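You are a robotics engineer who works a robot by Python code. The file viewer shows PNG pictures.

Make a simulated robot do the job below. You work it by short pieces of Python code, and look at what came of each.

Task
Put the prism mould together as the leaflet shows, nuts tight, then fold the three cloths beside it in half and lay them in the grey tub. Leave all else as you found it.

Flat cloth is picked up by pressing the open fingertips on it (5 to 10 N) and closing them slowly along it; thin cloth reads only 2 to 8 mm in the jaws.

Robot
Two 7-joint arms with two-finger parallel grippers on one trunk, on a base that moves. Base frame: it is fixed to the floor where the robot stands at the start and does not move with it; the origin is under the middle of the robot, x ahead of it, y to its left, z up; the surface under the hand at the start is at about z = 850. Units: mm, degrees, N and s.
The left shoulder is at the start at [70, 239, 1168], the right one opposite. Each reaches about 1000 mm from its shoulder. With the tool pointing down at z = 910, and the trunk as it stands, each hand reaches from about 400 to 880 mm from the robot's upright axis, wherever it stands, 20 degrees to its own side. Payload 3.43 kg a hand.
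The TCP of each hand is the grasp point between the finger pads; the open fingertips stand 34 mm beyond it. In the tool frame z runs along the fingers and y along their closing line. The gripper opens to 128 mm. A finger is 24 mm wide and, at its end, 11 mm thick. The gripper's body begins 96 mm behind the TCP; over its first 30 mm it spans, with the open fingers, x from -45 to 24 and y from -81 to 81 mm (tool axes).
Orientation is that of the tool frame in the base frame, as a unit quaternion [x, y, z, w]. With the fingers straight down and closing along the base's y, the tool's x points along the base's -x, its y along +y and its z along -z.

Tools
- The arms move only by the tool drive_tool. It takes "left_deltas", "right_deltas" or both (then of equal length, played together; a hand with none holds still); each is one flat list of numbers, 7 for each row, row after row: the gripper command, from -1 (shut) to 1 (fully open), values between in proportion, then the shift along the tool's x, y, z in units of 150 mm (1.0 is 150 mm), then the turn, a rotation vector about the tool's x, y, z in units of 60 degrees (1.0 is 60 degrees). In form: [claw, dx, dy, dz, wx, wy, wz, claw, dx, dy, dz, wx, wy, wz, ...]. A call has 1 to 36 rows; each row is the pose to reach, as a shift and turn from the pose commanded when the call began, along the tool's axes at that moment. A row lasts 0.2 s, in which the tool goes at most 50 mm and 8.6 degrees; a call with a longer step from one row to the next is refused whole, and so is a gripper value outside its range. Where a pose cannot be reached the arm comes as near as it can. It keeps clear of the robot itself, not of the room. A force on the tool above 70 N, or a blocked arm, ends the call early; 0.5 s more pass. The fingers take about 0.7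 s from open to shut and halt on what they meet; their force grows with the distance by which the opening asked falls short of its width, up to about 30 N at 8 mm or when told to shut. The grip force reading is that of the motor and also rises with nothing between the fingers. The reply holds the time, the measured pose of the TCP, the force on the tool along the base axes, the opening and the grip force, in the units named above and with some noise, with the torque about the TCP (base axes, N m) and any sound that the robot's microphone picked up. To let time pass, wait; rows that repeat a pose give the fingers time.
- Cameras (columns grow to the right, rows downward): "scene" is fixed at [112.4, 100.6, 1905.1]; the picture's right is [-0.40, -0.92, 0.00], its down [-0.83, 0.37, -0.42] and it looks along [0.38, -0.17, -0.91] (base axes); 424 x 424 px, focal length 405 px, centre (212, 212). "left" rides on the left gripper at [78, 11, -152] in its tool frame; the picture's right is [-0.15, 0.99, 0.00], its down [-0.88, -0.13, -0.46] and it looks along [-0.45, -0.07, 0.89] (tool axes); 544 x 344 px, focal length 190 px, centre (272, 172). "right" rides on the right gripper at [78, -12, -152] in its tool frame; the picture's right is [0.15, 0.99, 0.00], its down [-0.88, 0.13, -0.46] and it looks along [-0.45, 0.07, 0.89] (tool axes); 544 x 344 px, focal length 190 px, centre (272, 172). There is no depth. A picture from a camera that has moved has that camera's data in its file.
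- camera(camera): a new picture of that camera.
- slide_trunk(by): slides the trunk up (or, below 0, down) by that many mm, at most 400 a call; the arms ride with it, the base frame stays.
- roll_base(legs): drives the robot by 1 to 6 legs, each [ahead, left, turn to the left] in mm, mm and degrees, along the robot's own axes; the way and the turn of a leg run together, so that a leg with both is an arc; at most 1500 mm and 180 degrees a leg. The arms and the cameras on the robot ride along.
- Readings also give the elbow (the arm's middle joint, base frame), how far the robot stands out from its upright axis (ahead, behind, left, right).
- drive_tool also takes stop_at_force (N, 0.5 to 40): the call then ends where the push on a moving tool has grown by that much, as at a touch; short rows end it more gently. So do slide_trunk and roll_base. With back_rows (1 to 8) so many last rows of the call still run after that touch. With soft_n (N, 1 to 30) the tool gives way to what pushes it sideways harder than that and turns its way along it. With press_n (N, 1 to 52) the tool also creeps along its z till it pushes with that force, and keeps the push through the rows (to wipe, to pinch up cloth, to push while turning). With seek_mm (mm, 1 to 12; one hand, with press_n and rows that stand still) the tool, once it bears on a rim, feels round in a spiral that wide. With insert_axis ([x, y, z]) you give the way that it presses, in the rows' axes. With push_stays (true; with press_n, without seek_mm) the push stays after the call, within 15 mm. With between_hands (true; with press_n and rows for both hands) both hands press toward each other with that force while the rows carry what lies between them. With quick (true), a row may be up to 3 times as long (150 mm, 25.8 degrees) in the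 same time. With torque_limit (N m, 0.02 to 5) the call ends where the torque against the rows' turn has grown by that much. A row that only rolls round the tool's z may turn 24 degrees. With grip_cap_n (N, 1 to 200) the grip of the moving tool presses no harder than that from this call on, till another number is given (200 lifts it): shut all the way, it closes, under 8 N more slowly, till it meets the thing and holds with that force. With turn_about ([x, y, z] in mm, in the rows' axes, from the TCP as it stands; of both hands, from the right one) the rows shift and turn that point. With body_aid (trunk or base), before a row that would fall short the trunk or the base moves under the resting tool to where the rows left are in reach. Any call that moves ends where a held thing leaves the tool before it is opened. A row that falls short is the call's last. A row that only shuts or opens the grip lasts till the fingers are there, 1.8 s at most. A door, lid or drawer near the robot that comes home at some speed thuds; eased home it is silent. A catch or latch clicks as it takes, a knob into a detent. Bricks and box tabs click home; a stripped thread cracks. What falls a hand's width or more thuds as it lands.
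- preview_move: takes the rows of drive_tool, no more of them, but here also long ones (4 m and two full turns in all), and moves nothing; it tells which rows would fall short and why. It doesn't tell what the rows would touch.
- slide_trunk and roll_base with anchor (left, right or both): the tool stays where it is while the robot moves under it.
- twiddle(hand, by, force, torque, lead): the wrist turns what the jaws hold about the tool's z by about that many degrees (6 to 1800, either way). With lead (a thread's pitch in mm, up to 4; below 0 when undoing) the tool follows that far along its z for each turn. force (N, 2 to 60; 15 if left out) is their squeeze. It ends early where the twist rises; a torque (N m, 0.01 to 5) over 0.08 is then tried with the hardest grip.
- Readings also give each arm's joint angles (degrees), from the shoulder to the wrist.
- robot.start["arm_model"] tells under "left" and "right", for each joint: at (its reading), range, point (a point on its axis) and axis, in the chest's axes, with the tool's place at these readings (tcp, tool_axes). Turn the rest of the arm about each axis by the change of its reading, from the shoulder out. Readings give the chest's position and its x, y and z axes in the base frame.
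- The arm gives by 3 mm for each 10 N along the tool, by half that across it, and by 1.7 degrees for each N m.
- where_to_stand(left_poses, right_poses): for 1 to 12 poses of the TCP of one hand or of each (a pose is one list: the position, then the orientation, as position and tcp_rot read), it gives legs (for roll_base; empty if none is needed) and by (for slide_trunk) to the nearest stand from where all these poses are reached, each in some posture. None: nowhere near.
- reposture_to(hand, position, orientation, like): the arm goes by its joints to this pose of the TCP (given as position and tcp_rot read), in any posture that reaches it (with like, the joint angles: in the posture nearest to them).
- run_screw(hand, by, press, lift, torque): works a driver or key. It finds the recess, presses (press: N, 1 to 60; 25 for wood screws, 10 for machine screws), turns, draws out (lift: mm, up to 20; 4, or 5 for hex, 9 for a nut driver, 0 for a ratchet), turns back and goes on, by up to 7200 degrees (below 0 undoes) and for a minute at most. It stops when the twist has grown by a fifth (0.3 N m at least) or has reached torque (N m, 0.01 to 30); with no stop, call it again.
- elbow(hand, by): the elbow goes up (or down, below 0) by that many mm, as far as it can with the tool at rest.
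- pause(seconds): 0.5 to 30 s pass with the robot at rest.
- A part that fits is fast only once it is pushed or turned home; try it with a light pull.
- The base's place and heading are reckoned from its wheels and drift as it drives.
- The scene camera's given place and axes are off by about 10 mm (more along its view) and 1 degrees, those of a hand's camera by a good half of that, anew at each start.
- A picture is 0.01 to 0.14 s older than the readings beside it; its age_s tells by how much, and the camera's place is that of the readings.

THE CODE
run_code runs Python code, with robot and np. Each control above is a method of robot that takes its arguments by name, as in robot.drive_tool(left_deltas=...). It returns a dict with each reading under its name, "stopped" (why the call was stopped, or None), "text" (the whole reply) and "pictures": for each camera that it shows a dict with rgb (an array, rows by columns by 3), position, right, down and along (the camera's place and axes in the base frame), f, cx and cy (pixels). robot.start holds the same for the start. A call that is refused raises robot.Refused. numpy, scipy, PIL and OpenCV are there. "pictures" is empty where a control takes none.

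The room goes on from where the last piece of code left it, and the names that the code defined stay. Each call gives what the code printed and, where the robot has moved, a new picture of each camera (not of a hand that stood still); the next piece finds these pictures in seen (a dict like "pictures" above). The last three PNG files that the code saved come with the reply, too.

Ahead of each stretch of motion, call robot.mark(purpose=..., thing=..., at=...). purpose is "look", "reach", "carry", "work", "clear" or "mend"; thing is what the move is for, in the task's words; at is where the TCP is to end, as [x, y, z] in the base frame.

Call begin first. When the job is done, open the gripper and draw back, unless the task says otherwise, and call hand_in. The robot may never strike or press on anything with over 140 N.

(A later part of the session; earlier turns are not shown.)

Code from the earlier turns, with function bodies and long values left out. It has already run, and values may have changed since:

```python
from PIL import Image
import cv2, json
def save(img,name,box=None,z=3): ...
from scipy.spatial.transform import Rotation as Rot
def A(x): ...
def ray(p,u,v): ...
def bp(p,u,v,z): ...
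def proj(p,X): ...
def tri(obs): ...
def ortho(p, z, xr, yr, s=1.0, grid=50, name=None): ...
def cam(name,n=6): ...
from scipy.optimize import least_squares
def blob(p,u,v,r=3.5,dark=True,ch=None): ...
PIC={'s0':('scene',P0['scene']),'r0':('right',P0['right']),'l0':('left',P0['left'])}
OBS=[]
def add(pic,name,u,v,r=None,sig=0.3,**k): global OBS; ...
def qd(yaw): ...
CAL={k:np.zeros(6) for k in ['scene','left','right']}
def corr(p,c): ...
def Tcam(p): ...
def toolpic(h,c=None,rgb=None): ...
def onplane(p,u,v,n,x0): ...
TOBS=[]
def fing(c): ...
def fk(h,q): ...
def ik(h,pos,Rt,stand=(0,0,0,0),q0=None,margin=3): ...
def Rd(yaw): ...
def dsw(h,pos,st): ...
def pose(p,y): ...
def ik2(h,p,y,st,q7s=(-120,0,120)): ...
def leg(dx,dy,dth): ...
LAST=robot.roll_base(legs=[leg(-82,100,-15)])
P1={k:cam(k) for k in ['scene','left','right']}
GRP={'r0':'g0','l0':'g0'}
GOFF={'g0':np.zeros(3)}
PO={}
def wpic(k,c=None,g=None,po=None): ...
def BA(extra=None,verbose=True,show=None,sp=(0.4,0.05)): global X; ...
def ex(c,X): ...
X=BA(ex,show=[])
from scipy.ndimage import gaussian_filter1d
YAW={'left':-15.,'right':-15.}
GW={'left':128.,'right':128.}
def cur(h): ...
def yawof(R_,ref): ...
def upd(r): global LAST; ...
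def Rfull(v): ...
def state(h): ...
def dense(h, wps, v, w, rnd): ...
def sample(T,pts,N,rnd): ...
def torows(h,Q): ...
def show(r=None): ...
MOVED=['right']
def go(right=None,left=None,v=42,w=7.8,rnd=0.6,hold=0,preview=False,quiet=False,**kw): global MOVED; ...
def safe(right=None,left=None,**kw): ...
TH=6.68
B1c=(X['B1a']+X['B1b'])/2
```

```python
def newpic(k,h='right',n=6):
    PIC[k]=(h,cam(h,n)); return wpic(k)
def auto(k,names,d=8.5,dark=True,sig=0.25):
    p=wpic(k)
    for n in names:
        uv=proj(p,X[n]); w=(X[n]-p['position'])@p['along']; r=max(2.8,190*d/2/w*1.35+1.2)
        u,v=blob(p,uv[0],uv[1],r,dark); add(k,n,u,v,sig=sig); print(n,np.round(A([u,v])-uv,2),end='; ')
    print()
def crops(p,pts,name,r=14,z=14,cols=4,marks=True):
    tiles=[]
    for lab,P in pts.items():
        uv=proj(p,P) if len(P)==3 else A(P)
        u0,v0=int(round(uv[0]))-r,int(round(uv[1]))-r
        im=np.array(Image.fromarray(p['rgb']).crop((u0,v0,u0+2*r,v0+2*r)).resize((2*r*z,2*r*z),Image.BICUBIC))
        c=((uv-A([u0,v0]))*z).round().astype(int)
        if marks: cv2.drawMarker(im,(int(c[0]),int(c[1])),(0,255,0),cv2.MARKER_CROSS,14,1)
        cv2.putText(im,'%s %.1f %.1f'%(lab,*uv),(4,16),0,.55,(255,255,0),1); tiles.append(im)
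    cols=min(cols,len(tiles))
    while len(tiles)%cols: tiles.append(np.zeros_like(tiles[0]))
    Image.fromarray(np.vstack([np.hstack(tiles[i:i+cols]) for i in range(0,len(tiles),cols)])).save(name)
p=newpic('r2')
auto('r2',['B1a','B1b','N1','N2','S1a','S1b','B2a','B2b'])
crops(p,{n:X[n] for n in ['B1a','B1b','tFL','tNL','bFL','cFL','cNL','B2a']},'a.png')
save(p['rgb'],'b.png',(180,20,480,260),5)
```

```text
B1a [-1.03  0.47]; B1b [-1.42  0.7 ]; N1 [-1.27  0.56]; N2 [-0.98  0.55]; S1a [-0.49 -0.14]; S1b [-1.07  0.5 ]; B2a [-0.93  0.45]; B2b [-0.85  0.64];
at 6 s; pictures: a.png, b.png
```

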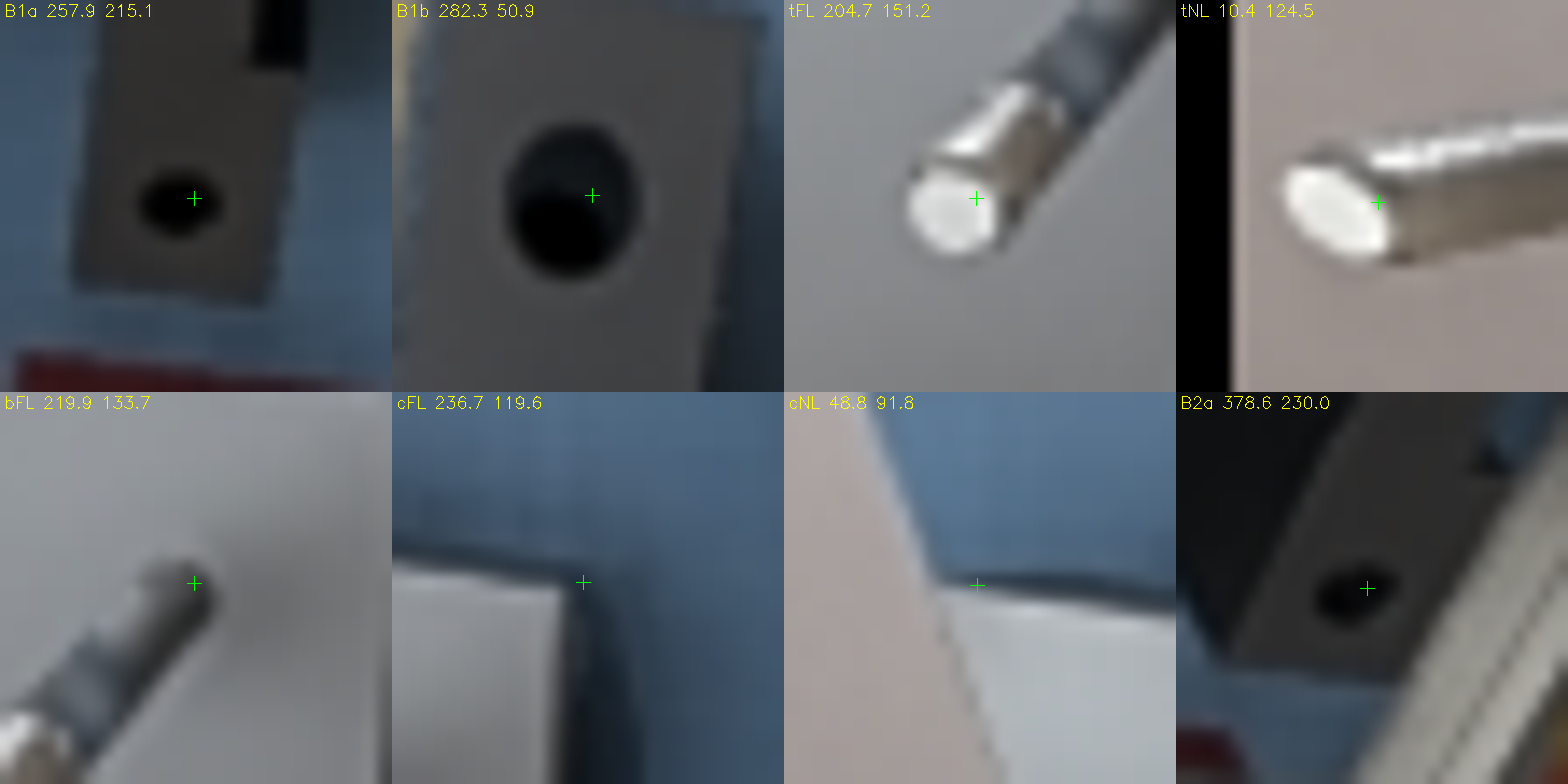

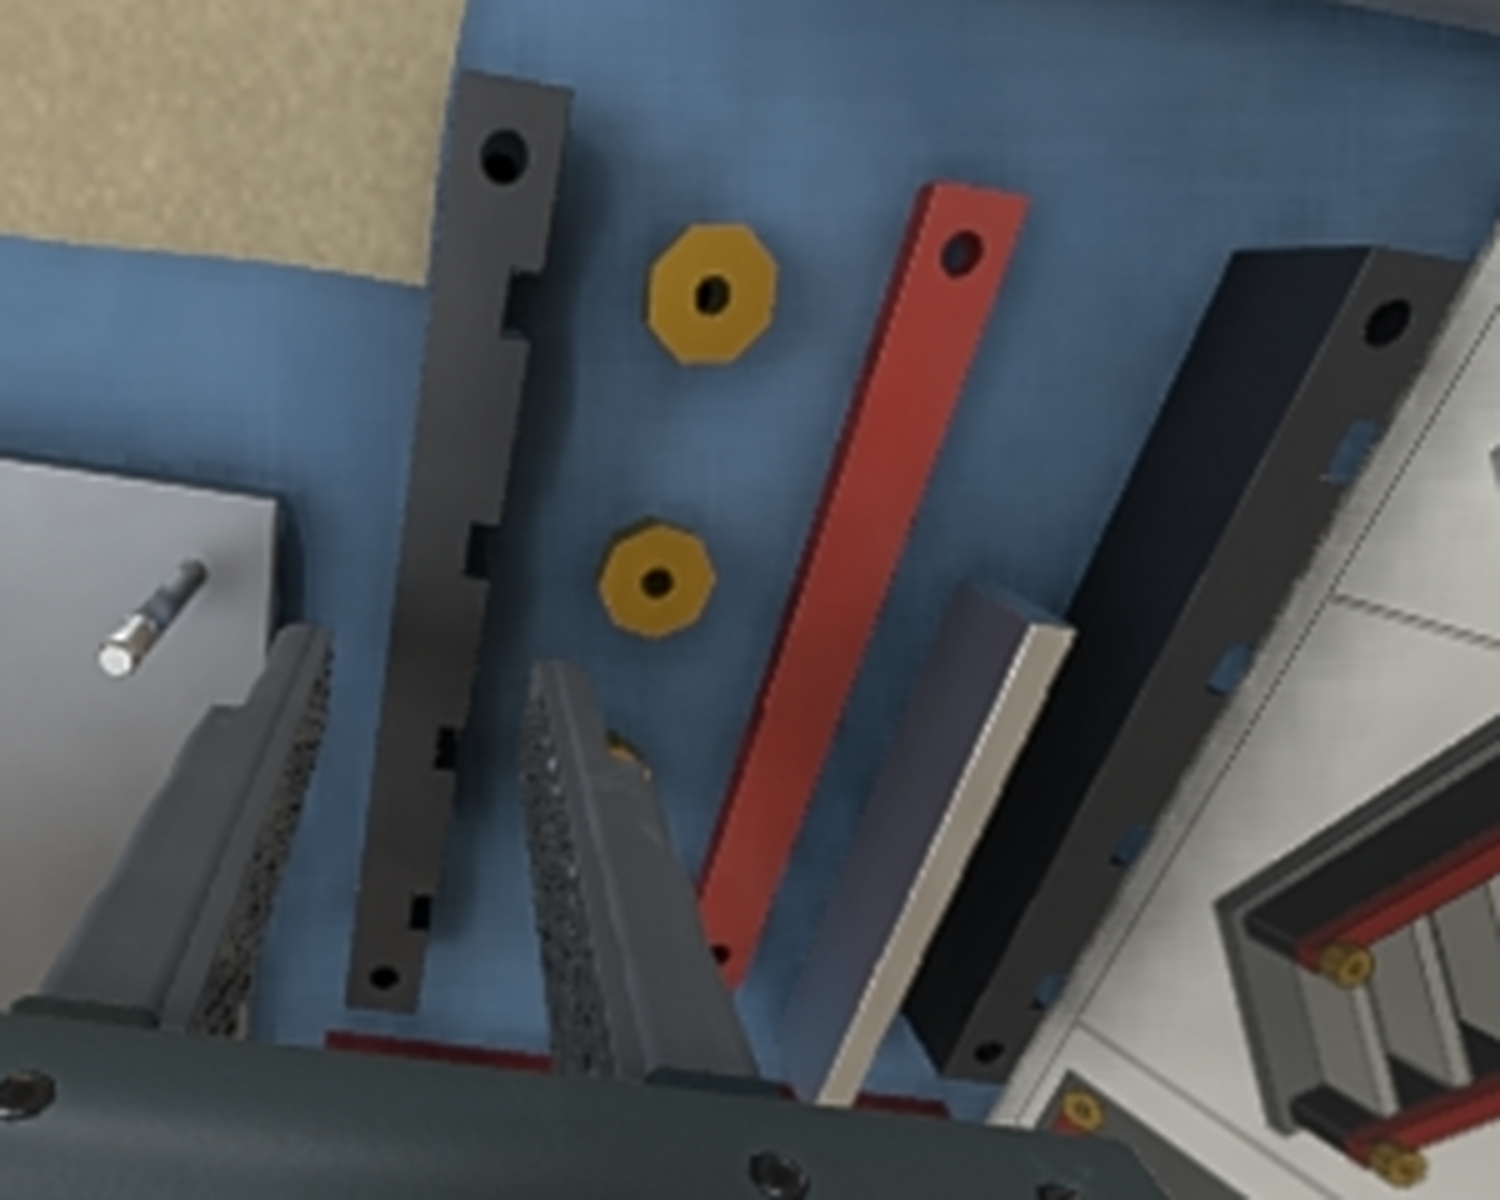

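```python
OBS=[o for o in OBS if not(o[0]=='r2' and o[1]=='S1a')]
add('r2','tFL',203.0,152.1,sig=.25);add('r2','tNL',7.5,125.1,sig=.3);add('r2','cFL',235.4,120.2,sig=.4);add('r2','cNL',45.9,91.7,sig=.5)
TOBS=[t for t in TOBS if not(t[0]=='right' and tuple(t[1])==(-12,-64,34))]
X=BA(ex,show=['B1a','B1b','B2a','B2b','tFL','tFR','tNL','tNR','cFL','N1','N2','brNR'],sp=(.5,.08))
print(np.linalg.norm(X['B1a']-X['B1b']),np.linalg.norm(X['tFL']-X['tNL']),np.round(fing(CAL),1))
def ang(a,b): d=X[b]-X[a]; return np.degrees(np.arctan2(-d[0],d[1]))
print(ang('B1a','B1b'),ang('B2a','B2b'),ang('tNR','tNL'))
tp=toolpic('right')
print('tips',bp(tp,180+332/5,20+632/5,34),bp(tp,180+535/5,20+662/5,34))
```

```text
scene [ 8.7   1.54 16.46 -0.05  0.14 -0.29]
left [ 0.23  0.28  4.5  -0.17  0.36 -0.42]
right [ 7.33 -0.44 -4.49 -0.13 -0.2  -0.04]
{'g0': [-0.25, 0.11, 0.21]} {'r1': [-0.07, -0.12, -0.4, 0.02, -0.02, 0.0], 'l1': [-0.18, 0.15, -0.04, -0.03, -0.02, -0.01], 'r2': [0.35, -0.36, 0.17, 0.01, 0.05, 0.0]}
B1a [ 494.6 -301.2  888.9] r0(0.0,-0.0) s0(0.0,-0.0) r1(-0.0,0.0) l1(0.1,-0.1) s1(0.0,0.0) r2(-0.0,0.1)
B1b [470.8 -96.7 888.9] r0(-0.0,-0.0) l0(-0.1,0.0) s0(-0.1,0.1) l1(-0.1,0.1) s1(-0.1,0.1) r2(0.0,-0.0)
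B2a [ 680.1 -280.9  889. ] r0(0.1,0.0) l0(0.1,-0.1) s1(0.0,0.1) r2(0.0,-0.0)
B2b [656.7 -76.3 888.9] r0(0.0,-0.0) l0(0.1,0.1) s0(0.1,-0.1) l1(-0.1,0.1) s1(0.0,-0.1) r2(-0.1,-0.0)
N1 [ 524.2 -107.6  867.2] r0(0.0,0.0) l0(0.0,-0.1) s0(0.2,0.0) l1(-0.1,-0.0) s1(0.1,0.0) r2(0.1,-0.0)
N2 [ 535.8 -173.8  867.2] r0(0.0,-0.1) l0(0.1,0.1) s0(0.1,0.0) r1(0.0,-0.0) l1(-0.0,0.1) s1(0.1,0.0) r2(-0.0,0.0)
brNR [465.3 171.4 850.3] r0(0.4,0.3) s0(0.7,-0.3) l0(0.1,-0.1)
cFL [ 436.7 -179.7  863.7] r0(-0.0,0.4) l0(-0.1,-0.1) s0(-0.2,-0.6) r1(0.4,-0.0) l1(-0.6,-0.1) r2(-0.0,-0.0)
tFL [ 418.8 -203.4  926.9] r0(0.1,-0.2) s0(-0.2,0.2) r1(-0.1,-0.2) l1(0.0,0.0) r2(0.0,-0.1)
tFR [ 442.6 -407.9  926.8] r0(-0.4,0.2) s0(0.2,-0.3) r1(-0.3,0.4)
tNL [ 238.2 -224.5  926.9] s0(0.0,-0.0) r1(0.0,-0.1) r2(-0.0,0.0)
tNR [ 262.  -429.   926.8] s0(-0.4,0.2) r1(0.1,0.2)
205.86178414147778 181.77281870970796 [ 0.1  0.1 -0.7  1.2  0.2  0.3  0.4 -0.   0.5 -0.1 -0.4 -0.6 -0.3  0.5]
6.618713342860678 6.527607325253474 6.643413066086984
tips [ 10.86429369 -22.02914355  34.        ] [10.54556253 21.46198464 34.        ]
at 6 s; pictures: none, as the robot has not moved
```

```python
TH=6.63
B1c=(X['B1a']+X['B1b'])/2
safe(right=[((B1c[0],B1c[1],893),TH-90,None,22)]);
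p=newpic('r3'); auto('r3',['B1b','N1','S1b','B2b'])
def grip(h,w,n=1,**kw):
    global MOVED
    r=robot.drive_tool(**{h+'_deltas':[w/64-1,0,0,0,0,0,0]*n},**kw); upd(r); GW[h]=w; MOVED=[h]; show(); return r
grip('right',0);
```

```text
right pos [482.1, -199.3, 893.7] yaw -83.68 tilt -0.09 0.08 F [0.8, -0.1, 0.6] T [0.03, 0.14, 0.0] w 42.1 0.1 q [92.4, 31.7, -99.0, 97.8, -89.2, 82.0, -45.2]
{'stopped': None, 'clock': 7.1, "right joints allow a turn about the tool's z of": [220.0, -120.0], 'chest position': [-77.1, 99.7, 1167.6]}
B1b [-0.46  1.59]; N1 [-0.9   1.04]; S1b [-0.96  0.96]; B2b [-1.67  1.12]; 
right pos [482.6, -199.3, 893.6] yaw -83.68 tilt -0.01 0.16 F [1.2, -0.1, 0.9] T [-0.07, -0.23, 0.01] w 21.8 29.8 q [92.4, 31.7, -99.0, 97.8, -89.2, 82.0, -45.3]
{'stopped': None, 'clock': 7.6, "right joints allow a turn about the tool's z of": [220.0, -120.0], 'chest position': [-76.8, 99.6, 1167.6]}
at 8 s; pictures: scene, right
```

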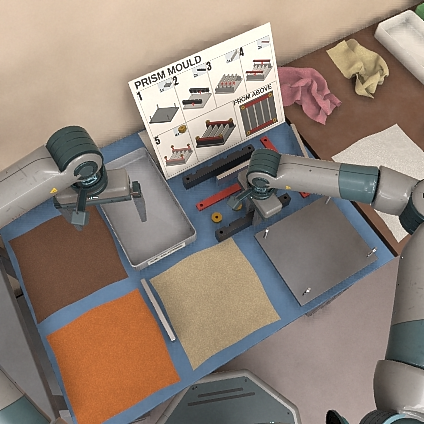

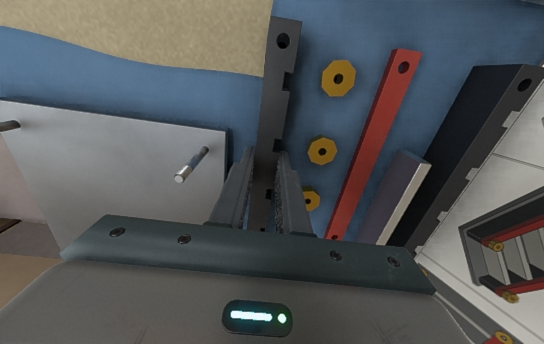

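```python
X=BA(ex,show=['B1b','tNL','tNR','tFL','tFR','cFL'],sp=(.5,.08))
pg=cam('right'); tp=toolpic('right',rgb=pg['rgb'])
zt=cur('right')[0][2]-X['B1b'][2]
u,v=blob(pg,282.5,41,9); print(u,v,zt,bp(tp,u,v,zt)); ZT=zt
Nc=(X['tNL']+X['tNR'])/2; ex_=A([np.cos(np.radians(TH)),np.sin(np.radians(TH)),0]); ey_=A([-ex_[1],ex_[0],0])
robot.mark(purpose='carry',thing='first end bar onto the near studs',at=[Nc[0],Nc[1],907])
p0=cur('right')[0]; tgt=Nc+ex_*24; tgt[2]=984
safe(right=[((p0[0],p0[1],915),TH-90,None,18),((p0[0]-5,p0[1]-3,992),None,None,35),(tgt,TH-90,None,38)]);
```

```text
scene [ 8.34  1.63 16.01 -0.04  0.17 -0.27]
left [ 0.32  0.27  4.49 -0.18  0.33 -0.41]
right [ 7.38 -0.52 -4.81 -0.13 -0.22 -0.02]
{'g0': [-0.22, -0.07, 0.22]} {'l1': [-0.21, 0.17, -0.05, -0.03, -0.02, -0.01], 'r2': [0.22, -0.14, 0.45, -0.01, 0.04, -0.0], 'r3': [0.14, -0.23, -0.29, 0.02, 0.01, 0.01]}
B1b [470.8 -97.  888.9] r0(-0.1,0.0) l0(-0.1,0.1) s0(-0.1,0.1) l1(-0.1,0.1) s1(-0.1,0.1) r2(0.1,0.0) r3(-0.1,-0.1)
cFL [ 436.5 -180.   863.7] r0(-0.0,0.4) l0(-0.2,-0.1) s0(-0.2,-0.6) r1(0.4,-0.0) l1(-0.7,-0.0) r2(-0.0,-0.0)
tFL [ 418.6 -203.6  926.9] r0(0.1,-0.2) s0(-0.2,0.2) r1(-0.1,-0.2) l1(0.0,0.0) r2(0.0,-0.1)
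tFR [ 442.3 -408.2  926.9] r0(-0.4,0.2) s0(0.2,-0.3) r1(-0.3,0.4)
tNL [ 237.9 -224.6  926.9] s0(0.1,0.0) r1(-0.0,-0.1) r2(0.0,0.0)
tNR [ 261.6 -429.2  926.9] s0(-0.4,0.2) r1(0.1,0.2)
283.20838103694007 41.27913035351293 4.72804222395996 [103.46574273  -0.49063156   4.72804222]
right pos [273.3, -325.5, 983.5] yaw -83.11 tilt -0.01 0.16 F [0.9, -0.1, -13.0] T [0.02, 0.15, 0.0] w 21.8 29.4 q [102.7, 64.7, -95.5, 130.3, -82.1, 91.1, -46.3]
{'stopped': None, 'clock': 11.0, "right joints allow a turn about the tool's z of": [220.0, -120.0], 'chest position': [-77.5, 98.0, 1167.5]}
at 11 s; pictures: scene, right
```

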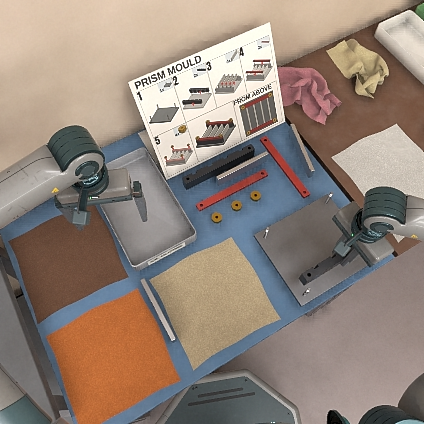

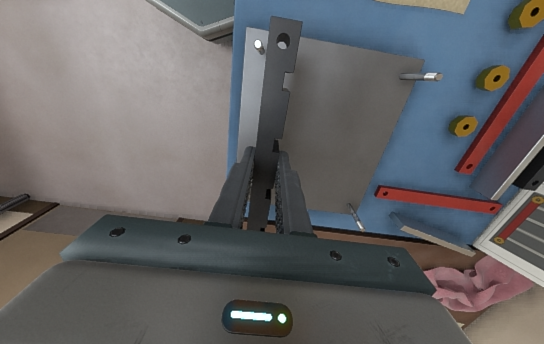

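```python
p=newpic('r4'); auto('r4',['N1','N2','N3','S1a','S2n','S2f'])
crops(p,{**{n:X[n] for n in ['tNL','tFL','tFR','cNL','cFL','cFR']},'hole':(283.2,41.3)},'a.png')
g=dict(pg); crops(g,{'hole':(283.2,41.3)},'b.png')
```

```text
N1 [-0.19  0.45]; N2 [-0.28  0.4 ]; N3 [-0.46  0.31]; S1a [-0.82  0.09]; S2n [-0.46  0.28]; S2f [-0.73  0.2 ];
at 11 s; pictures: a.png, b.png
```

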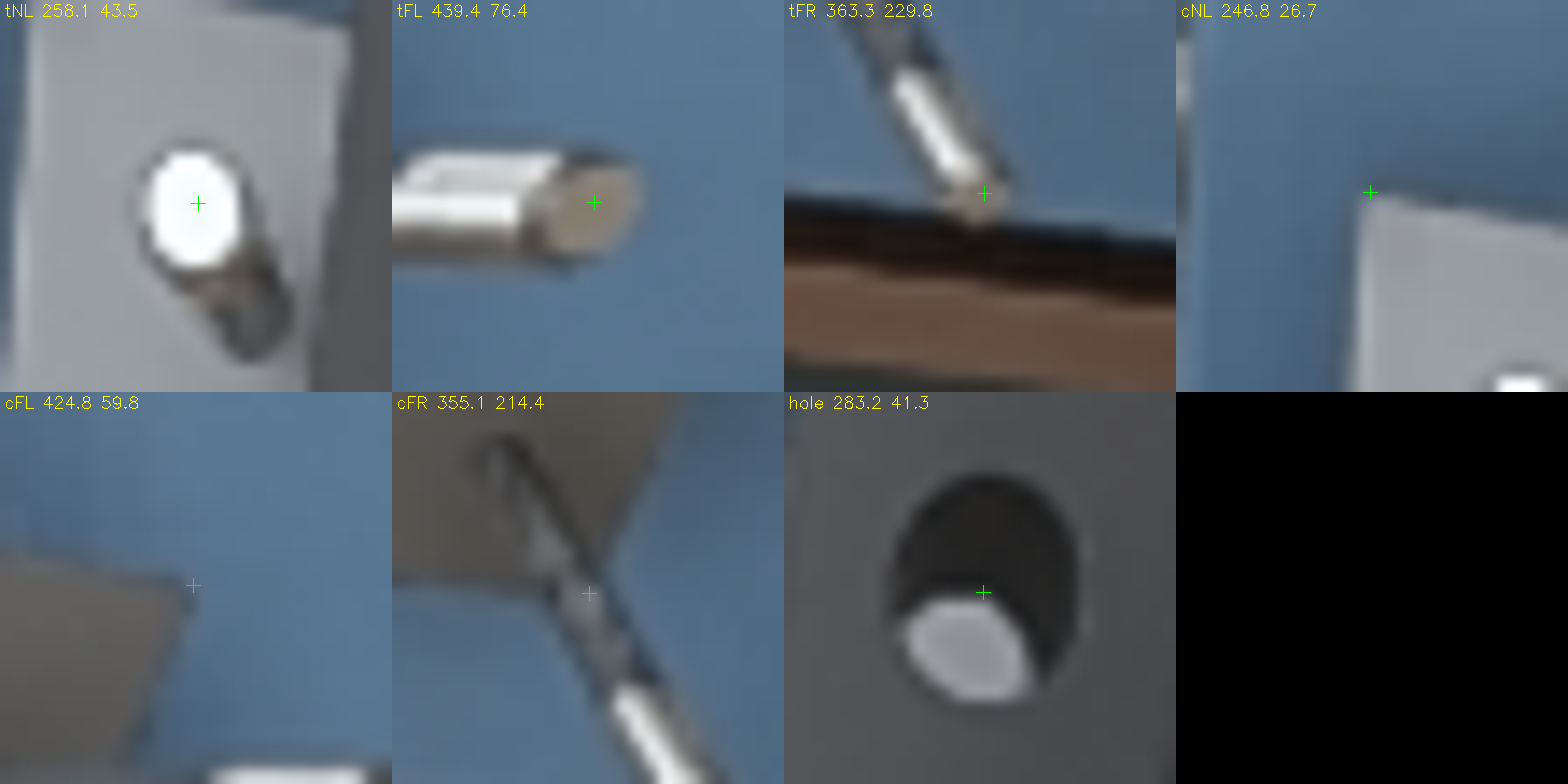

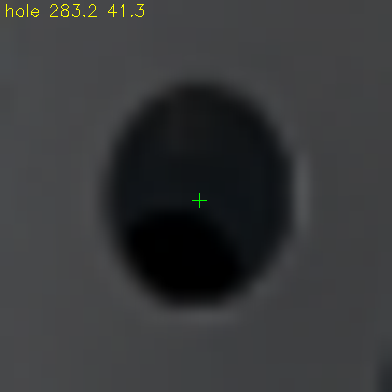

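```python
add('r4','tNL',257.75,43.9,sig=.2);add('r4','tFL',439.2,76.9,sig=.4);add('r4','tFR',362.6,230.4,sig=.4);add('r4','cNL',246.3,27.0,sig=.5);add('r4','cFL',424.8,60.2,sig=.5)
X=BA(ex,show=['tNL','tNR','tFL','tFR'],sp=(.5,.08))
def toolpose(k):
    # tool pose implied by the fitted picture k
    h=PIC[k][0]; M,o=Tcam(wpic(k)); Mt,ot=Tcam(toolpic(h)); Rt=M@Mt.T; return o-Rt@ot,Rt
def intool(k,P): t,Rt=toolpose(k); return Rt.T@(A(P)-t)
print('bar before closing',intool('r3',X['B1b']),intool('r3',X['B1a']))
print('studs',intool('r4',X['tNL']),intool('r4',X['tNR']))
tp=toolpic('right',rgb=PIC['r4'][1]['rgb'])
print('hole',bp(tp,283.3,41.0,4.7),'stud',bp(tp,257.75,43.9,intool('r4',X['tNL'])[2]))
def edge(p,P0_,P1_,nrm,half=2.5,n=25,ch=None,sign=0):
    # offsets (along nrm) of the strongest step across the line P0-P1
    from scipy.ndimage import map_coordinates
    g=p['rgb'].astype(float); g=g.sum(2) if ch is None else g@A(ch)
    s=np.arange(-half,half+.001,.05); out=[]
    for t in np.linspace(0,1,n):
        P=A(P0_)*(1-t)+A(P1_)*t; uv=proj(p,P+s[:,None]*A(nrm))
        pr=map_coordinates(g,[uv[:,1]-.5,uv[:,0]-.5],order=3,mode='nearest'); d=gaussian_filter1d(pr,4,order=1,mode='nearest')
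        d=np.abs(d) if not sign else d*sign
        out.append(s[np.argmax(d)])
    return A(out)
for nm,im in(('lifted',PIC['r4'][1]['rgb']),('grasp',pg['rgb'])):
    tp=toolpic('right',rgb=im)
    print(nm,np.round(edge(tp,(114,-11,4.7),(25,-11,4.7),(0,1,0),n=16),2)); print(np.round(edge(tp,(114,11,4.7),(25,11,4.7),(0,1,0),n=16),2))
print(state('right'),toolpose('r4')[0],yawof(toolpose('r4')[1],-83),ang('tNR','tNL'))
```

```text
scene [ 8.02  1.29 15.33 -0.07  0.18 -0.31]
left [ 0.36  0.44  4.38 -0.13  0.33 -0.44]
right [ 7.32 -0.78 -4.98 -0.17 -0.2  -0.07]
{'g0': [-0.29, 0.1, 0.21]} {'r2': [0.21, -0.05, 0.4, -0.01, 0.03, -0.0], 'r3': [0.09, -0.15, -0.27, 0.01, 0.01, 0.01], 'r4': [0.14, -0.22, 0.06, -0.02, 0.04, -0.01]}
tFL [ 418.5 -203.7  927.1] r0(0.1,-0.2) s0(-0.2,0.1) r1(-0.1,-0.1) l1(-0.0,-0.0) r2(0.0,-0.0) r4(-0.1,0.1)
tFR [ 442.3 -408.5  927. ] r0(-0.5,0.3) s0(0.2,-0.4) r1(-0.4,0.4) r4(0.3,-0.3)
tNL [ 237.7 -224.8  927.1] s0(0.1,0.0) r1(0.0,-0.1) r2(0.0,0.0) r4(-0.0,-0.0)
tNR [ 261.6 -429.5  927.1] s0(-0.4,0.2) r1(0.1,0.2)
bar before closing [103.43069097   0.41141138   4.87677909] [-102.71026902    1.54519252    4.84757222]
studs [104.96862798 -22.39557086  56.50654414] [-101.17855598  -23.3856379    56.21980969]
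hole [103.79840358  -0.58646876   4.7       ] stud [104.94654787 -22.38992407  56.50654414]
lifted [-0.5  -0.45 -0.25 -1.6  -0.15 -0.2  -0.1  -0.05 -0.05 -0.15 -0.2  -0.25
 -0.3   0.05 -0.   -0.2 ]
[-0.35 -0.3  -0.3  -0.15 -0.25 -1.55 -0.65 -1.55 -0.15 -0.05  0.2  -0.25
 -0.15  0.05 -2.3  -1.6 ]
grasp [-0.5  -0.9  -1.   -0.85 -0.8  -0.75 -0.75 -0.7  -0.75 -0.1  -0.4  -0.25
 -0.4  -0.65 -0.   -0.2 ]
[-0.45 -1.25 -0.8  -0.7  -0.65 -1.55  0.9  -0.8  -0.6  -0.55 -0.6  -0.45
 -0.65 -0.75 -2.15 -0.2 ]
[ 2.73300000e+02 -3.25500000e+02  9.83500000e+02 -8.31052401e+01
 -9.74929419e-03  1.61838607e-01  0.00000000e+00] [ 272.83899818 -326.33127865  983.33079938] -83.0864653897728 6.638696134389182
at 11 s; pictures: none, as the robot has not moved
```

```python
p0,R0=cur('right')
TGT=p0+R0@A([1.2,-22.9,0]); TGT[2]=976; TY=-83.58; print(TGT)
safe(right=[(TGT,TY,None,14)]);
p=newpic('r5'); auto('r5',['N1','N2','N3','S1a','S2n','S2f'])
crops(p,{**{n:X[n] for n in ['tNL','tFL','tFR']},'hole':(283.2,41.3)},'a.png')
```

```text
[ 250.42164212 -327.0577324   976.        ]
right pos [250.7, -326.4, 976.1] yaw -83.51 tilt 0.07 0.25 F [-0.4, -0.3, -13.6] T [0.07, -0.08, 0.01] w 21.8 29.6 q [102.0, 67.3, -95.4, 133.8, -82.8, 90.9, -44.9]
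{'stopped': None, 'clock': 12.2, "right joints allow a turn about the tool's z of": [210.0, -120.0], 'chest position': [-77.7, 98.0, 1167.5]}
numpy/_core/fromnumeric.py:3860: RuntimeWarning: Mean of empty slice.
  return _methods._mean(a, axis=axis, dtype=dtype,
numpy/_core/_methods.py:144: RuntimeWarning: invalid value encountered in scalar divide
  ret = ret.dtype.type(ret / rcount)
Traceback (most recent call last):
  File "code22", line 5, in <module>
    p=newpic('r5'); auto('r5',['N1','N2','N3','S1a','S2n','S2f'])
                    ~~~~^^^^^^^^^^^^^^^^^^^^^^^^^^^^^^^^^^^^^^^^^
  File "code16", line 8, in auto
    u,v=blob(p,uv[0],uv[1],r,dark); add(k,n,u,v,sig=sig); print(n,np.round(A([u,v])-uv,2),end='; ')
        ~~~~^^^^^^^^^^^^^^^^^^^^^^
  File "code4", line 14, in blob
    mn=w[d<r].min()
ValueError: zero-size array to reduction operation minimum which has no identity
at 12 s; pictures: scene, right
```

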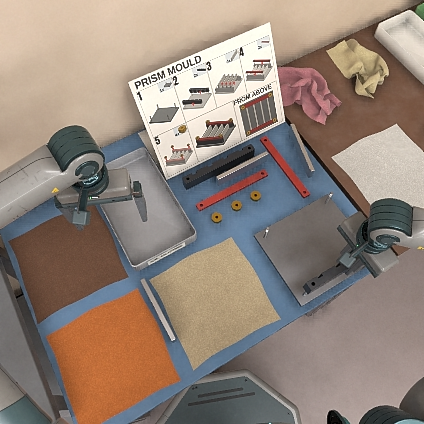

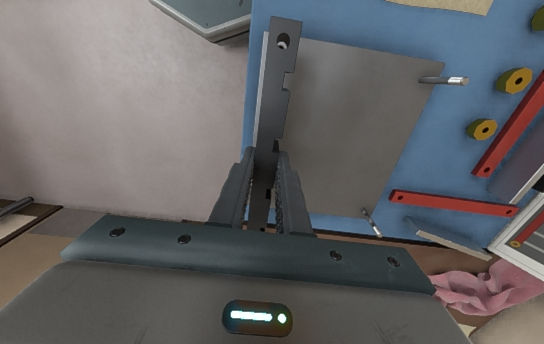

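```python
auto('r5',['N2','N3','S1a','S2n','S2f'])
def fitpose(k,sp=(.7,.1)):
    ob=[o for o in OBS if o[0]==k and o[1] in X]
    def res(x):
        q=wpic(k,po={k:x}); return np.concatenate([(proj(q,X[o[1]])-A(o[2:4]))/o[4] for o in ob]+[x/A([sp[0]]*3+[sp[1]]*3)])
    s=least_squares(res,np.zeros(6),loss='soft_l1'); PO[k]=s.x; print('pose corr',np.round(s.x,2),'res',np.round(s.fun[:-6],1))
fitpose('r5'); p=wpic('r5')
print('studs',intool('r5',X['tNL']),intool('r5',X['tNR']))
crops(p,{**{n:X[n] for n in ['tNL','tFL','tFR']},'hole':(283.2,41.3)},'a.png')
```

```text
N2 [-0.21 -0.05]; N3 [-0.28 -0.11]; S1a [-0.33 -0.04]; S2n [-0.25 -0.05]; S2f [-0.29 -0.24]; 
pose corr [ 0.12 -0.   -0.01 -0.03  0.02  0.  ] res [-0.3 -0.1  0.1  0.1  0.2 -0.2  0.2 -0.2 -0.1  0.4]
studs [103.10457     -0.67954763  49.29743299] [-1.03043714e+02 -3.86940951e-02  4.88520927e+01]
at 12 s; pictures: a.png
```

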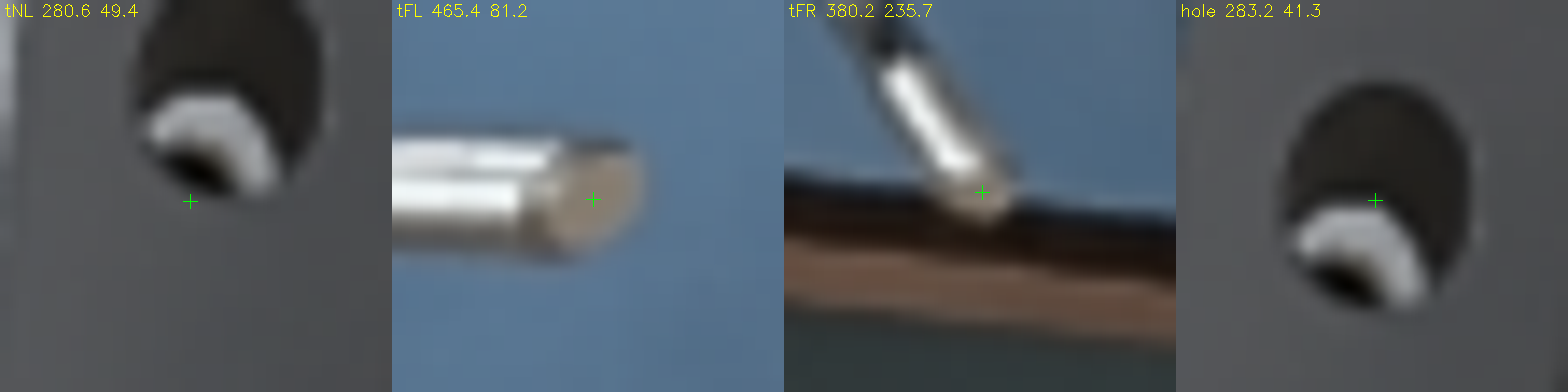

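```python
p0,R0=cur('right'); T=p0+R0@A([-0.65,-0.3,0])
go(right=[((T[0],T[1],973.5),-83.53,None,2),((T[0],T[1],966),None,None,3),((T[0],T[1],904),None,None,5)],rnd=0,stop_at_force=12);
```

```text
right pos [251.0, -327.3, 909.6] yaw -83.35 tilt -0.08 -0.09 F [-0.9, 0.5, -12.0] T [-0.2, 0.01, 0.09] w 21.8 29.5 q [95.8, 67.4, -100.9, 134.3, -92.6, 84.5, -44.5]
{'stopped': "stopped in row 17 (right hand): the force on the tool changed by as much as was asked; the commanded pose now lies on the row's line, as far along as the tool got", 'clock': 16.5, "right joints allow a turn about the tool's z of": [210.0, -120.0], 'chest position': [-77.9, 98.2, 1167.7], 'stopped in row 17 (right hand)': "the force on the tool changed by as much as was asked; the commanded pose now lies on the row's line, as far along as the tool got"}
at 16 s; pictures: scene, right
```

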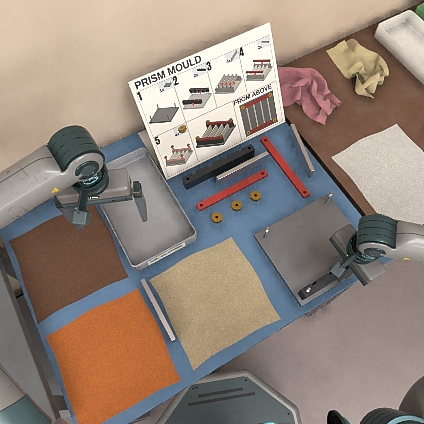

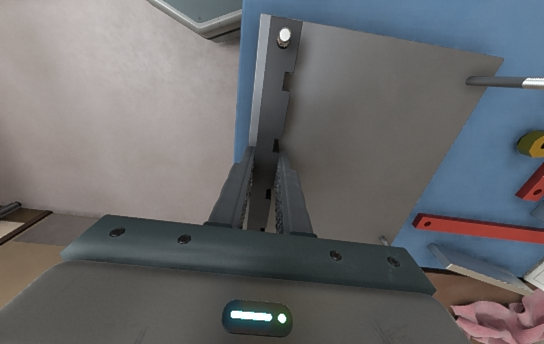

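```python
tp=toolpic('right')
for u,v in [(305,625),(278,632),(243,703),(215,708),(180,755),(45,995)]: print(np.round(onplane(tp,180+u/5,20+v/5,A([1,0,0]),A([11,0,0])),1),end=' ')
print()
p0=cur('right')[0]; B2c=(X['B2a']+X['B2b'])/2
robot.mark(purpose='clear',thing='first end bar',at=[p0[0],p0[1],975])
grip('right',36)
robot.mark(purpose='reach',thing='second end bar of the prism mould',at=[B2c[0],B2c[1],896])
safe(right=[((p0[0],p0[1],975),None,None,35),((B2c[0]-60,B2c[1]-20,975),TH-90,31),((B2c[0],B2c[1],936),TH-90,31,30)]);
```

```text
[ 11.  -28.2  36.1] [ 11.  -32.8  29.8] [ 11.  -32.6  -6.2] [ 11.  -36.7  -9.7] [ 11.  -37.9 -27.5] [ 11.  -37.4 -81.3] 
right pos [250.6, -326.3, 909.6] yaw -83.35 tilt -0.30 -0.50 F [-0.1, 0.1, 1.0] T [-0.01, -0.01, 0.01] w 35.8 0.0 q [95.6, 67.5, -100.8, 134.6, -93.1, 84.3, -44.2]
{'stopped': None, 'clock': 17.3, "right joints allow a turn about the tool's z of": [210.0, -120.0], 'chest position': [-78.3, 99.0, 1167.9]}
right pos [669.8, -182.5, 935.7] yaw -83.84 tilt 0.16 0.01 F [-0.2, -0.2, 0.6] T [0.05, -0.03, 0.0] w 31.9 0.2 q [92.0, 5.8, -94.8, 41.0, -85.3, 88.1, -75.8]
{'stopped': None, 'clock': 21.7, "right joints allow a turn about the tool's z of": [250.0, -90.0], 'chest position': [-76.4, 100.3, 1170.1]}
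at 22 s; pictures: scene, right
```

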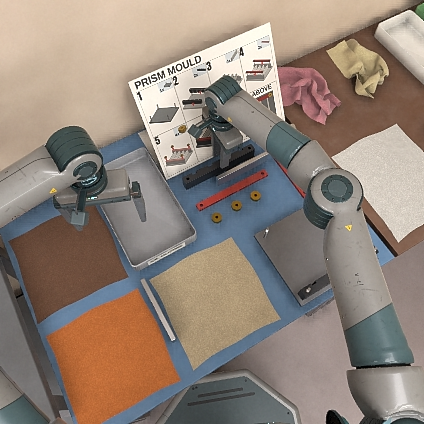

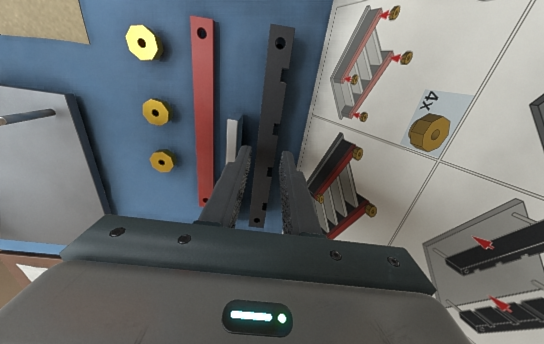

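```python
p=newpic('r6'); auto('r6',['N1','N2','N3','S1a','S1b','B2a','B2b'])
X=BA(ex,show=['B2a','B2b','tFL','tFR','N1','N2','N3'],sp=(.5,.08))
p=wpic('r6')
print(intool('r6',X['B2b']),intool('r6',X['B2a']))
tp=toolpic('right',rgb=p['rgb']); z=intool('r6',X['B2b'])[2]
print('plate end',bp(tp,227.5,119.5,z),bp(tp,237.5,120,z))
ortho(p,889,(560,740),(-300,-40),5,name='a.png');
```

```text
N1 [-0.46 -0.01]; N2 [-0.42  0.13]; N3 [-0.48  0.1 ]; S1a [-0.83 -0.16]; S1b [-0.47  0.01]; B2a [-0.11  0.06]; B2b [-0.36  0.06]; 
scene [ 8.21  0.9  15.5  -0.09  0.18 -0.29]
left [ 0.42  0.54  4.42 -0.1   0.31 -0.42]
right [ 7.24 -0.8  -5.   -0.17 -0.18 -0.06]
{'g0': [-0.28, 0.2, 0.2]} {'r4': [0.11, -0.22, 0.1, -0.0, 0.02, -0.01], 'r5': [0.06, 0.01, 0.01, -0.01, 0.01, 0.0], 'r6': [0.11, -0.04, -0.02, 0.0, 0.02, 0.0]}
B2a [ 680.  -281.1  889.1] r0(0.2,0.1) l0(0.1,0.1) s1(-0.0,0.0) r2(0.0,-0.0) r6(-0.1,-0.0)
B2b [656.3 -76.5 889.1] r0(0.0,-0.0) l0(0.0,0.1) s0(0.1,-0.1) l1(-0.0,0.1) s1(0.0,-0.1) r2(-0.1,0.0) r3(0.0,0.0) r6(-0.0,0.0)
N1 [ 523.7 -107.8  867.3] r0(0.0,0.0) l0(-0.0,-0.1) s0(0.2,0.0) l1(-0.1,-0.0) s1(0.2,0.0) r2(0.0,-0.0) r3(0.1,-0.0) r4(-0.0,-0.0) r6(-0.0,0.0)
N2 [ 535.4 -174.   867.4] r0(0.0,-0.1) l0(0.1,0.2) s0(0.0,-0.0) r1(0.0,0.0) l1(0.0,0.1) s1(0.0,-0.0) r2(-0.0,0.0) r4(-0.0,0.0) r5(-0.0,0.0) r6(-0.0,-0.1)
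N3 [ 542.  -236.6  867.3] r0(0.1,0.0) l0(-0.0,-0.1) s0(0.1,0.0) r1(0.0,-0.0) l1(-0.1,0.0) s1(0.1,0.0) r4(0.0,0.0) r5(0.0,0.0) r6(0.0,-0.0)
tFL [ 418.3 -203.7  927.2] r0(0.1,-0.2) s0(-0.2,0.2) r1(-0.1,-0.1) l1(-0.0,0.0) r2(-0.0,-0.0) r4(-0.1,0.1)
tFR [ 442.1 -408.3  927.1] r0(-0.5,0.3) s0(0.2,-0.4) r1(-0.4,0.4) r4(0.3,-0.3)
[107.31184731  -1.60612125  46.86073311] [-98.7148452    0.23055747  46.2905096 ]
plate end [ 33.1582979  -45.59873443  46.86073311] [ 34.19595333 -35.138977    46.86073311]
at 22 s; pictures: a.png
```

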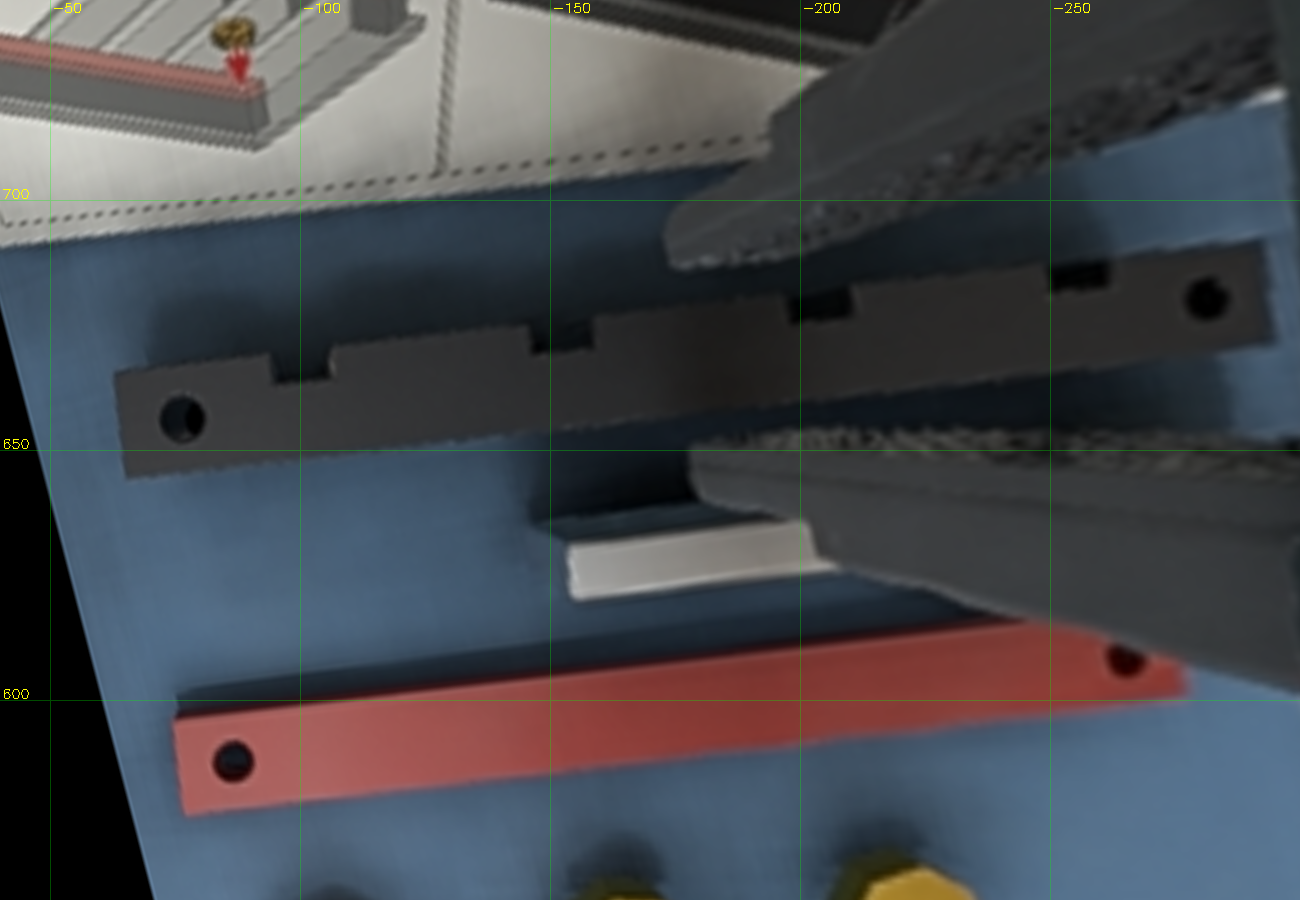

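```python
p0,R0=cur('right'); m=(intool('r6',X['B2b'])+intool('r6',X['B2a']))/2; T=p0+R0@A([m[0],m[1],0]); print(T)
safe(right=[((T[0],T[1],922),-83.4,None,12),((T[0],T[1],894),None,None,18)],rnd=.4);
grip('right',0)
pg=cam('right'); ZT=cur('right')[0][2]-889.1; u,v=blob(pg,283,41,9); print(u,v,ZT,bp(toolpic('right'),u,v,ZT))
Fc=(X['tFL']+X['tFR'])/2
robot.mark(purpose='carry',thing='second end bar onto the far studs',at=[Fc[0],Fc[1],909])
p0=cur('right')[0]; tgt=Fc+ex_*24; tgt[2]=986
safe(right=[((p0[0],p0[1],945),None,None,22),((p0[0]-35,p0[1]-10,995),TH-100,None,35),((560,-240,998),TH-160),(tgt,TH-270)],w=8);
```

```text
[ 668.65480113 -178.30017502  935.71203729]
right pos [668.3, -177.9, 894.1] yaw -83.35 tilt 0.08 0.09 F [-0.4, 0.5, 0.5] T [-0.08, -0.07, 0.01] w 31.9 0.0 q [88.9, 5.5, -95.6, 41.1, -86.5, 85.3, -75.8]
{'stopped': None, 'clock': 22.9, "right joints allow a turn about the tool's z of": [250.0, -90.0], 'chest position': [-76.3, 100.3, 1170.1]}
right pos [668.6, -178.0, 894.0] yaw -83.35 tilt 0.08 0.09 F [1.3, -1.3, 1.4] T [0.01, -0.13, 0.06] w 21.8 29.9 q [88.9, 5.5, -95.6, 41.0, -86.5, 85.2, -75.9]
{'stopped': None, 'clock': 23.4, "right joints allow a turn about the tool's z of": [250.0, -90.0], 'chest position': [-76.2, 100.2, 1170.1]}
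283.4545309946932 42.99437511748629 4.899999999999977 [102.73558854  -0.28454388   4.9       ]
right pos [452.9, -305.4, 985.6] yaw -263.11 tilt 0.07 0.25 F [-0.5, 0.1, -14.2] T [-0.02, -0.06, 0.01] w 21.8 29.7 q [104.4, 43.5, -102.9, 99.7, -80.3, 85.4, 123.0]
{'stopped': None, 'clock': 29.6, "right joints allow a turn about the tool's z of": [50.0, -290.0], 'chest position': [-76.1, 98.4, 1170.9]}
at 30 s; pictures: scene, right
```

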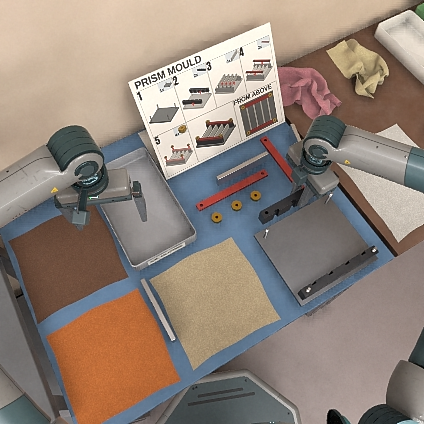

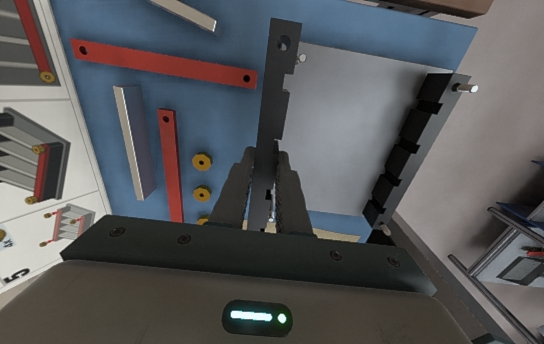

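```python
p=newpic('r7'); auto('r7',['N2','N3','S1a','S2n','S2f'])
crops(p,{**{n:X[n] for n in ['tFR','tFL','tNR','tNL','cFR']},'hole':(283.45,43.0)},'a.png')
for nm,im in(('lifted',PIC['r7'][1]['rgb']),):
    tp=toolpic('right',rgb=im)
    print(nm,np.round(edge(tp,(112,-11,ZT),(25,-11,ZT),(0,1,0),n=16),2)); print(np.round(edge(tp,(112,11,ZT),(25,11,ZT),(0,1,0),n=16),2))
```

```text
N2 [0.04 0.79]; N3 [0.02 1.03]; S1a [0.13 1.1 ]; S2n [-0.09  1.4 ]; S2f [0.12 1.47]; 
lifted [-0.25 -0.05 -0.1  -0.2  -0.45 -0.25 -0.3  -0.   -0.   -0.05 -0.15 -0.25
 -0.25  0.15 -0.   -0.15]
[-0.25 -0.2  -0.35  2.25 -0.25 -0.7  -1.3  -0.65 -0.25 -0.15 -0.5  -0.35
 -0.25 -0.2  -2.4  -1.75]
at 30 s; pictures: a.png
```

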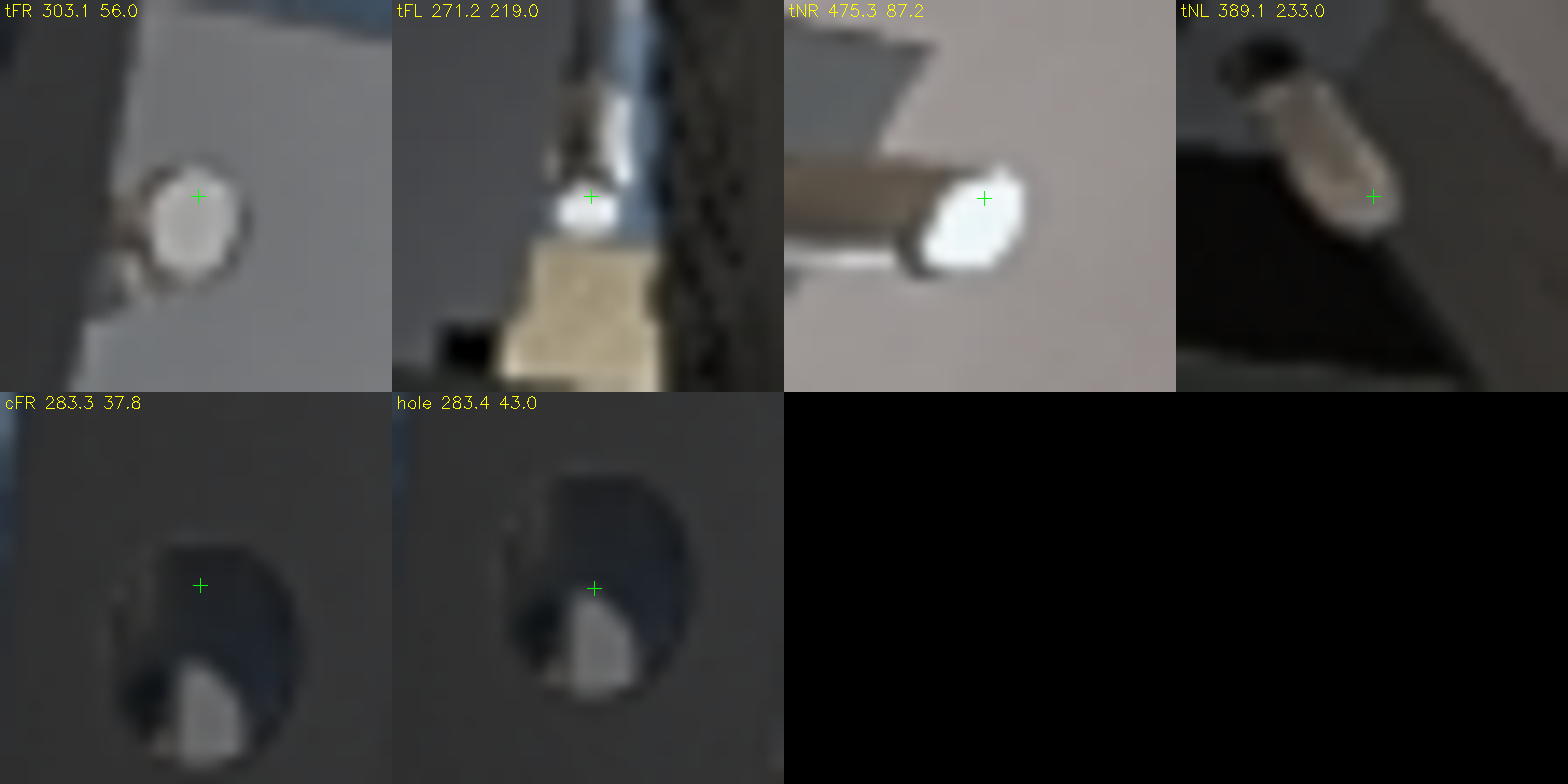

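```python
add('r7','tFR',302.65,57.85,sig=.2);add('r7','tFL',270.9,220.2,sig=.2);add('r7','tNR',474.5,88.85,sig=.3);add('r7','tNL',388.6,234.2,sig=.6)
X=BA(ex,show=['tNL','tNR','tFL','tFR'],sp=(.5,.08))
tp=toolpic('right'); hole=bp(tp,283.75,42.85,ZT); a,b=intool('r7',X['tFR']),intool('r7',X['tFL']); print(hole,a,b,np.round(fing(CAL),1))
hole2=hole-A([206,0,0]); hole2[1]=0.0
def align(h,a,b,ha,hb):
    # shift and yaw that bring the held points ha,hb (tool frame) onto a,b (tool frame)
    th=np.arctan2(*(a-b)[1::-1])-np.arctan2(*(ha-hb)[1::-1]); Rz=Rot.from_euler('z',th).as_matrix()
    d=(a+b)/2-Rz@((ha+hb)/2); p0,R0=cur(h); T=p0+R0@A([d[0],d[1],0]); y=state(h)[3]-np.degrees(th)
    print('shift',np.round(d,2),'turn',round(-np.degrees(th),2),'->',np.round(T,1),round(y,2)); return T,y
T,y=align('right',a,b,hole,hole2)
safe(right=[((T[0],T[1],976.5),y,None,14)]);
p=newpic('r8'); auto('r8',['N2','N3','S1a','S2n','S2f']); fitpose('r8')
a,b=intool('r8',X['tFR']),intool('r8',X['tFL']); print(a,b); T,y=align('right',a,b,hole,hole2)
```

```text
scene [ 7.67  0.85 15.3  -0.1   0.18 -0.3 ]
left [ 0.55  0.6   4.22 -0.08  0.28 -0.43]
right [ 7.39 -1.07 -5.57 -0.17 -0.19 -0.07]
{'g0': [-0.04, 0.55, 0.21]} {'r5': [0.05, 0.01, -0.01, -0.02, 0.02, 0.0], 'r6': [0.02, -0.07, -0.06, 0.0, 0.01, -0.0], 'r7': [0.09, -0.42, 0.0, 0.04, 0.01, -0.01]}
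tFL [ 418.3 -203.1  927.7] r0(0.1,-0.1) s0(-0.2,0.1) r1(0.0,-0.1) l1(-0.0,0.0) r2(0.0,-0.0) r4(-0.0,0.0) r7(0.1,-0.1)
tFR [ 442.2 -407.7  927.7] r0(-0.5,0.4) s0(0.2,-0.4) r1(-0.3,0.5) r4(0.4,-0.3) r7(0.0,0.0)
tNL [ 237.6 -224.2  927.7] s0(0.1,0.0) r1(0.1,-0.0) r2(-0.0,0.0) r4(-0.0,-0.0) r7(0.1,-0.2)
tNR [ 261.5 -428.8  927.7] s0(-0.4,0.1) r1(0.1,0.3) r7(0.0,-0.0)
[ 1.03393955e+02 -4.09702233e-02  4.90000000e+00] [100.80858135  21.84757235  57.5047689 ] [-105.18651419   21.03706443   57.75285188] [ 0.5  0.9 -1.2  1.9  0.3  0.3  0.5 -0.   0.3 -0.1 -0.6 -0.6 -0.8  1.1]
shift [-2.58 21.46 52.73] turn -0.24 -> [ 431.3 -305.4  985.7] -263.34
right pos [432.2, -303.4, 976.8] yaw -263.51 tilt -0.07 -0.25 F [-0.1, -0.1, -13.5] T [0.04, -0.02, 0.0] w 21.8 30.3 q [104.6, 45.6, -103.8, 104.4, -81.4, 84.2, 126.0]
{'stopped': None, 'clock': 31.6, "right joints allow a turn about the tool's z of": [50.0, -290.0], 'chest position': [-76.3, 98.4, 1170.6]}
N2 [-0.07  0.37]; N3 [-0.07  0.46]; S1a [-0.34  0.61]; S2n [-0.01  0.6 ]; S2f [-0.07  0.71]; 
pose corr [ 0.08 -0.48 -0.06  0.04  0.01  0.03] res [-0.1  0.3 -0.1  0.1  1.  -0.3 -0.5 -0.1 -0.  -0.2]
[104.96925474   1.01370412  49.22648876] [-101.02469247    1.95076954   48.6665982 ]
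shift [ 1.58  1.5  44.05] turn 0.25 -> [ 430.9 -305.1  976.8] -263.27
at 32 s; pictures: scene, right
```

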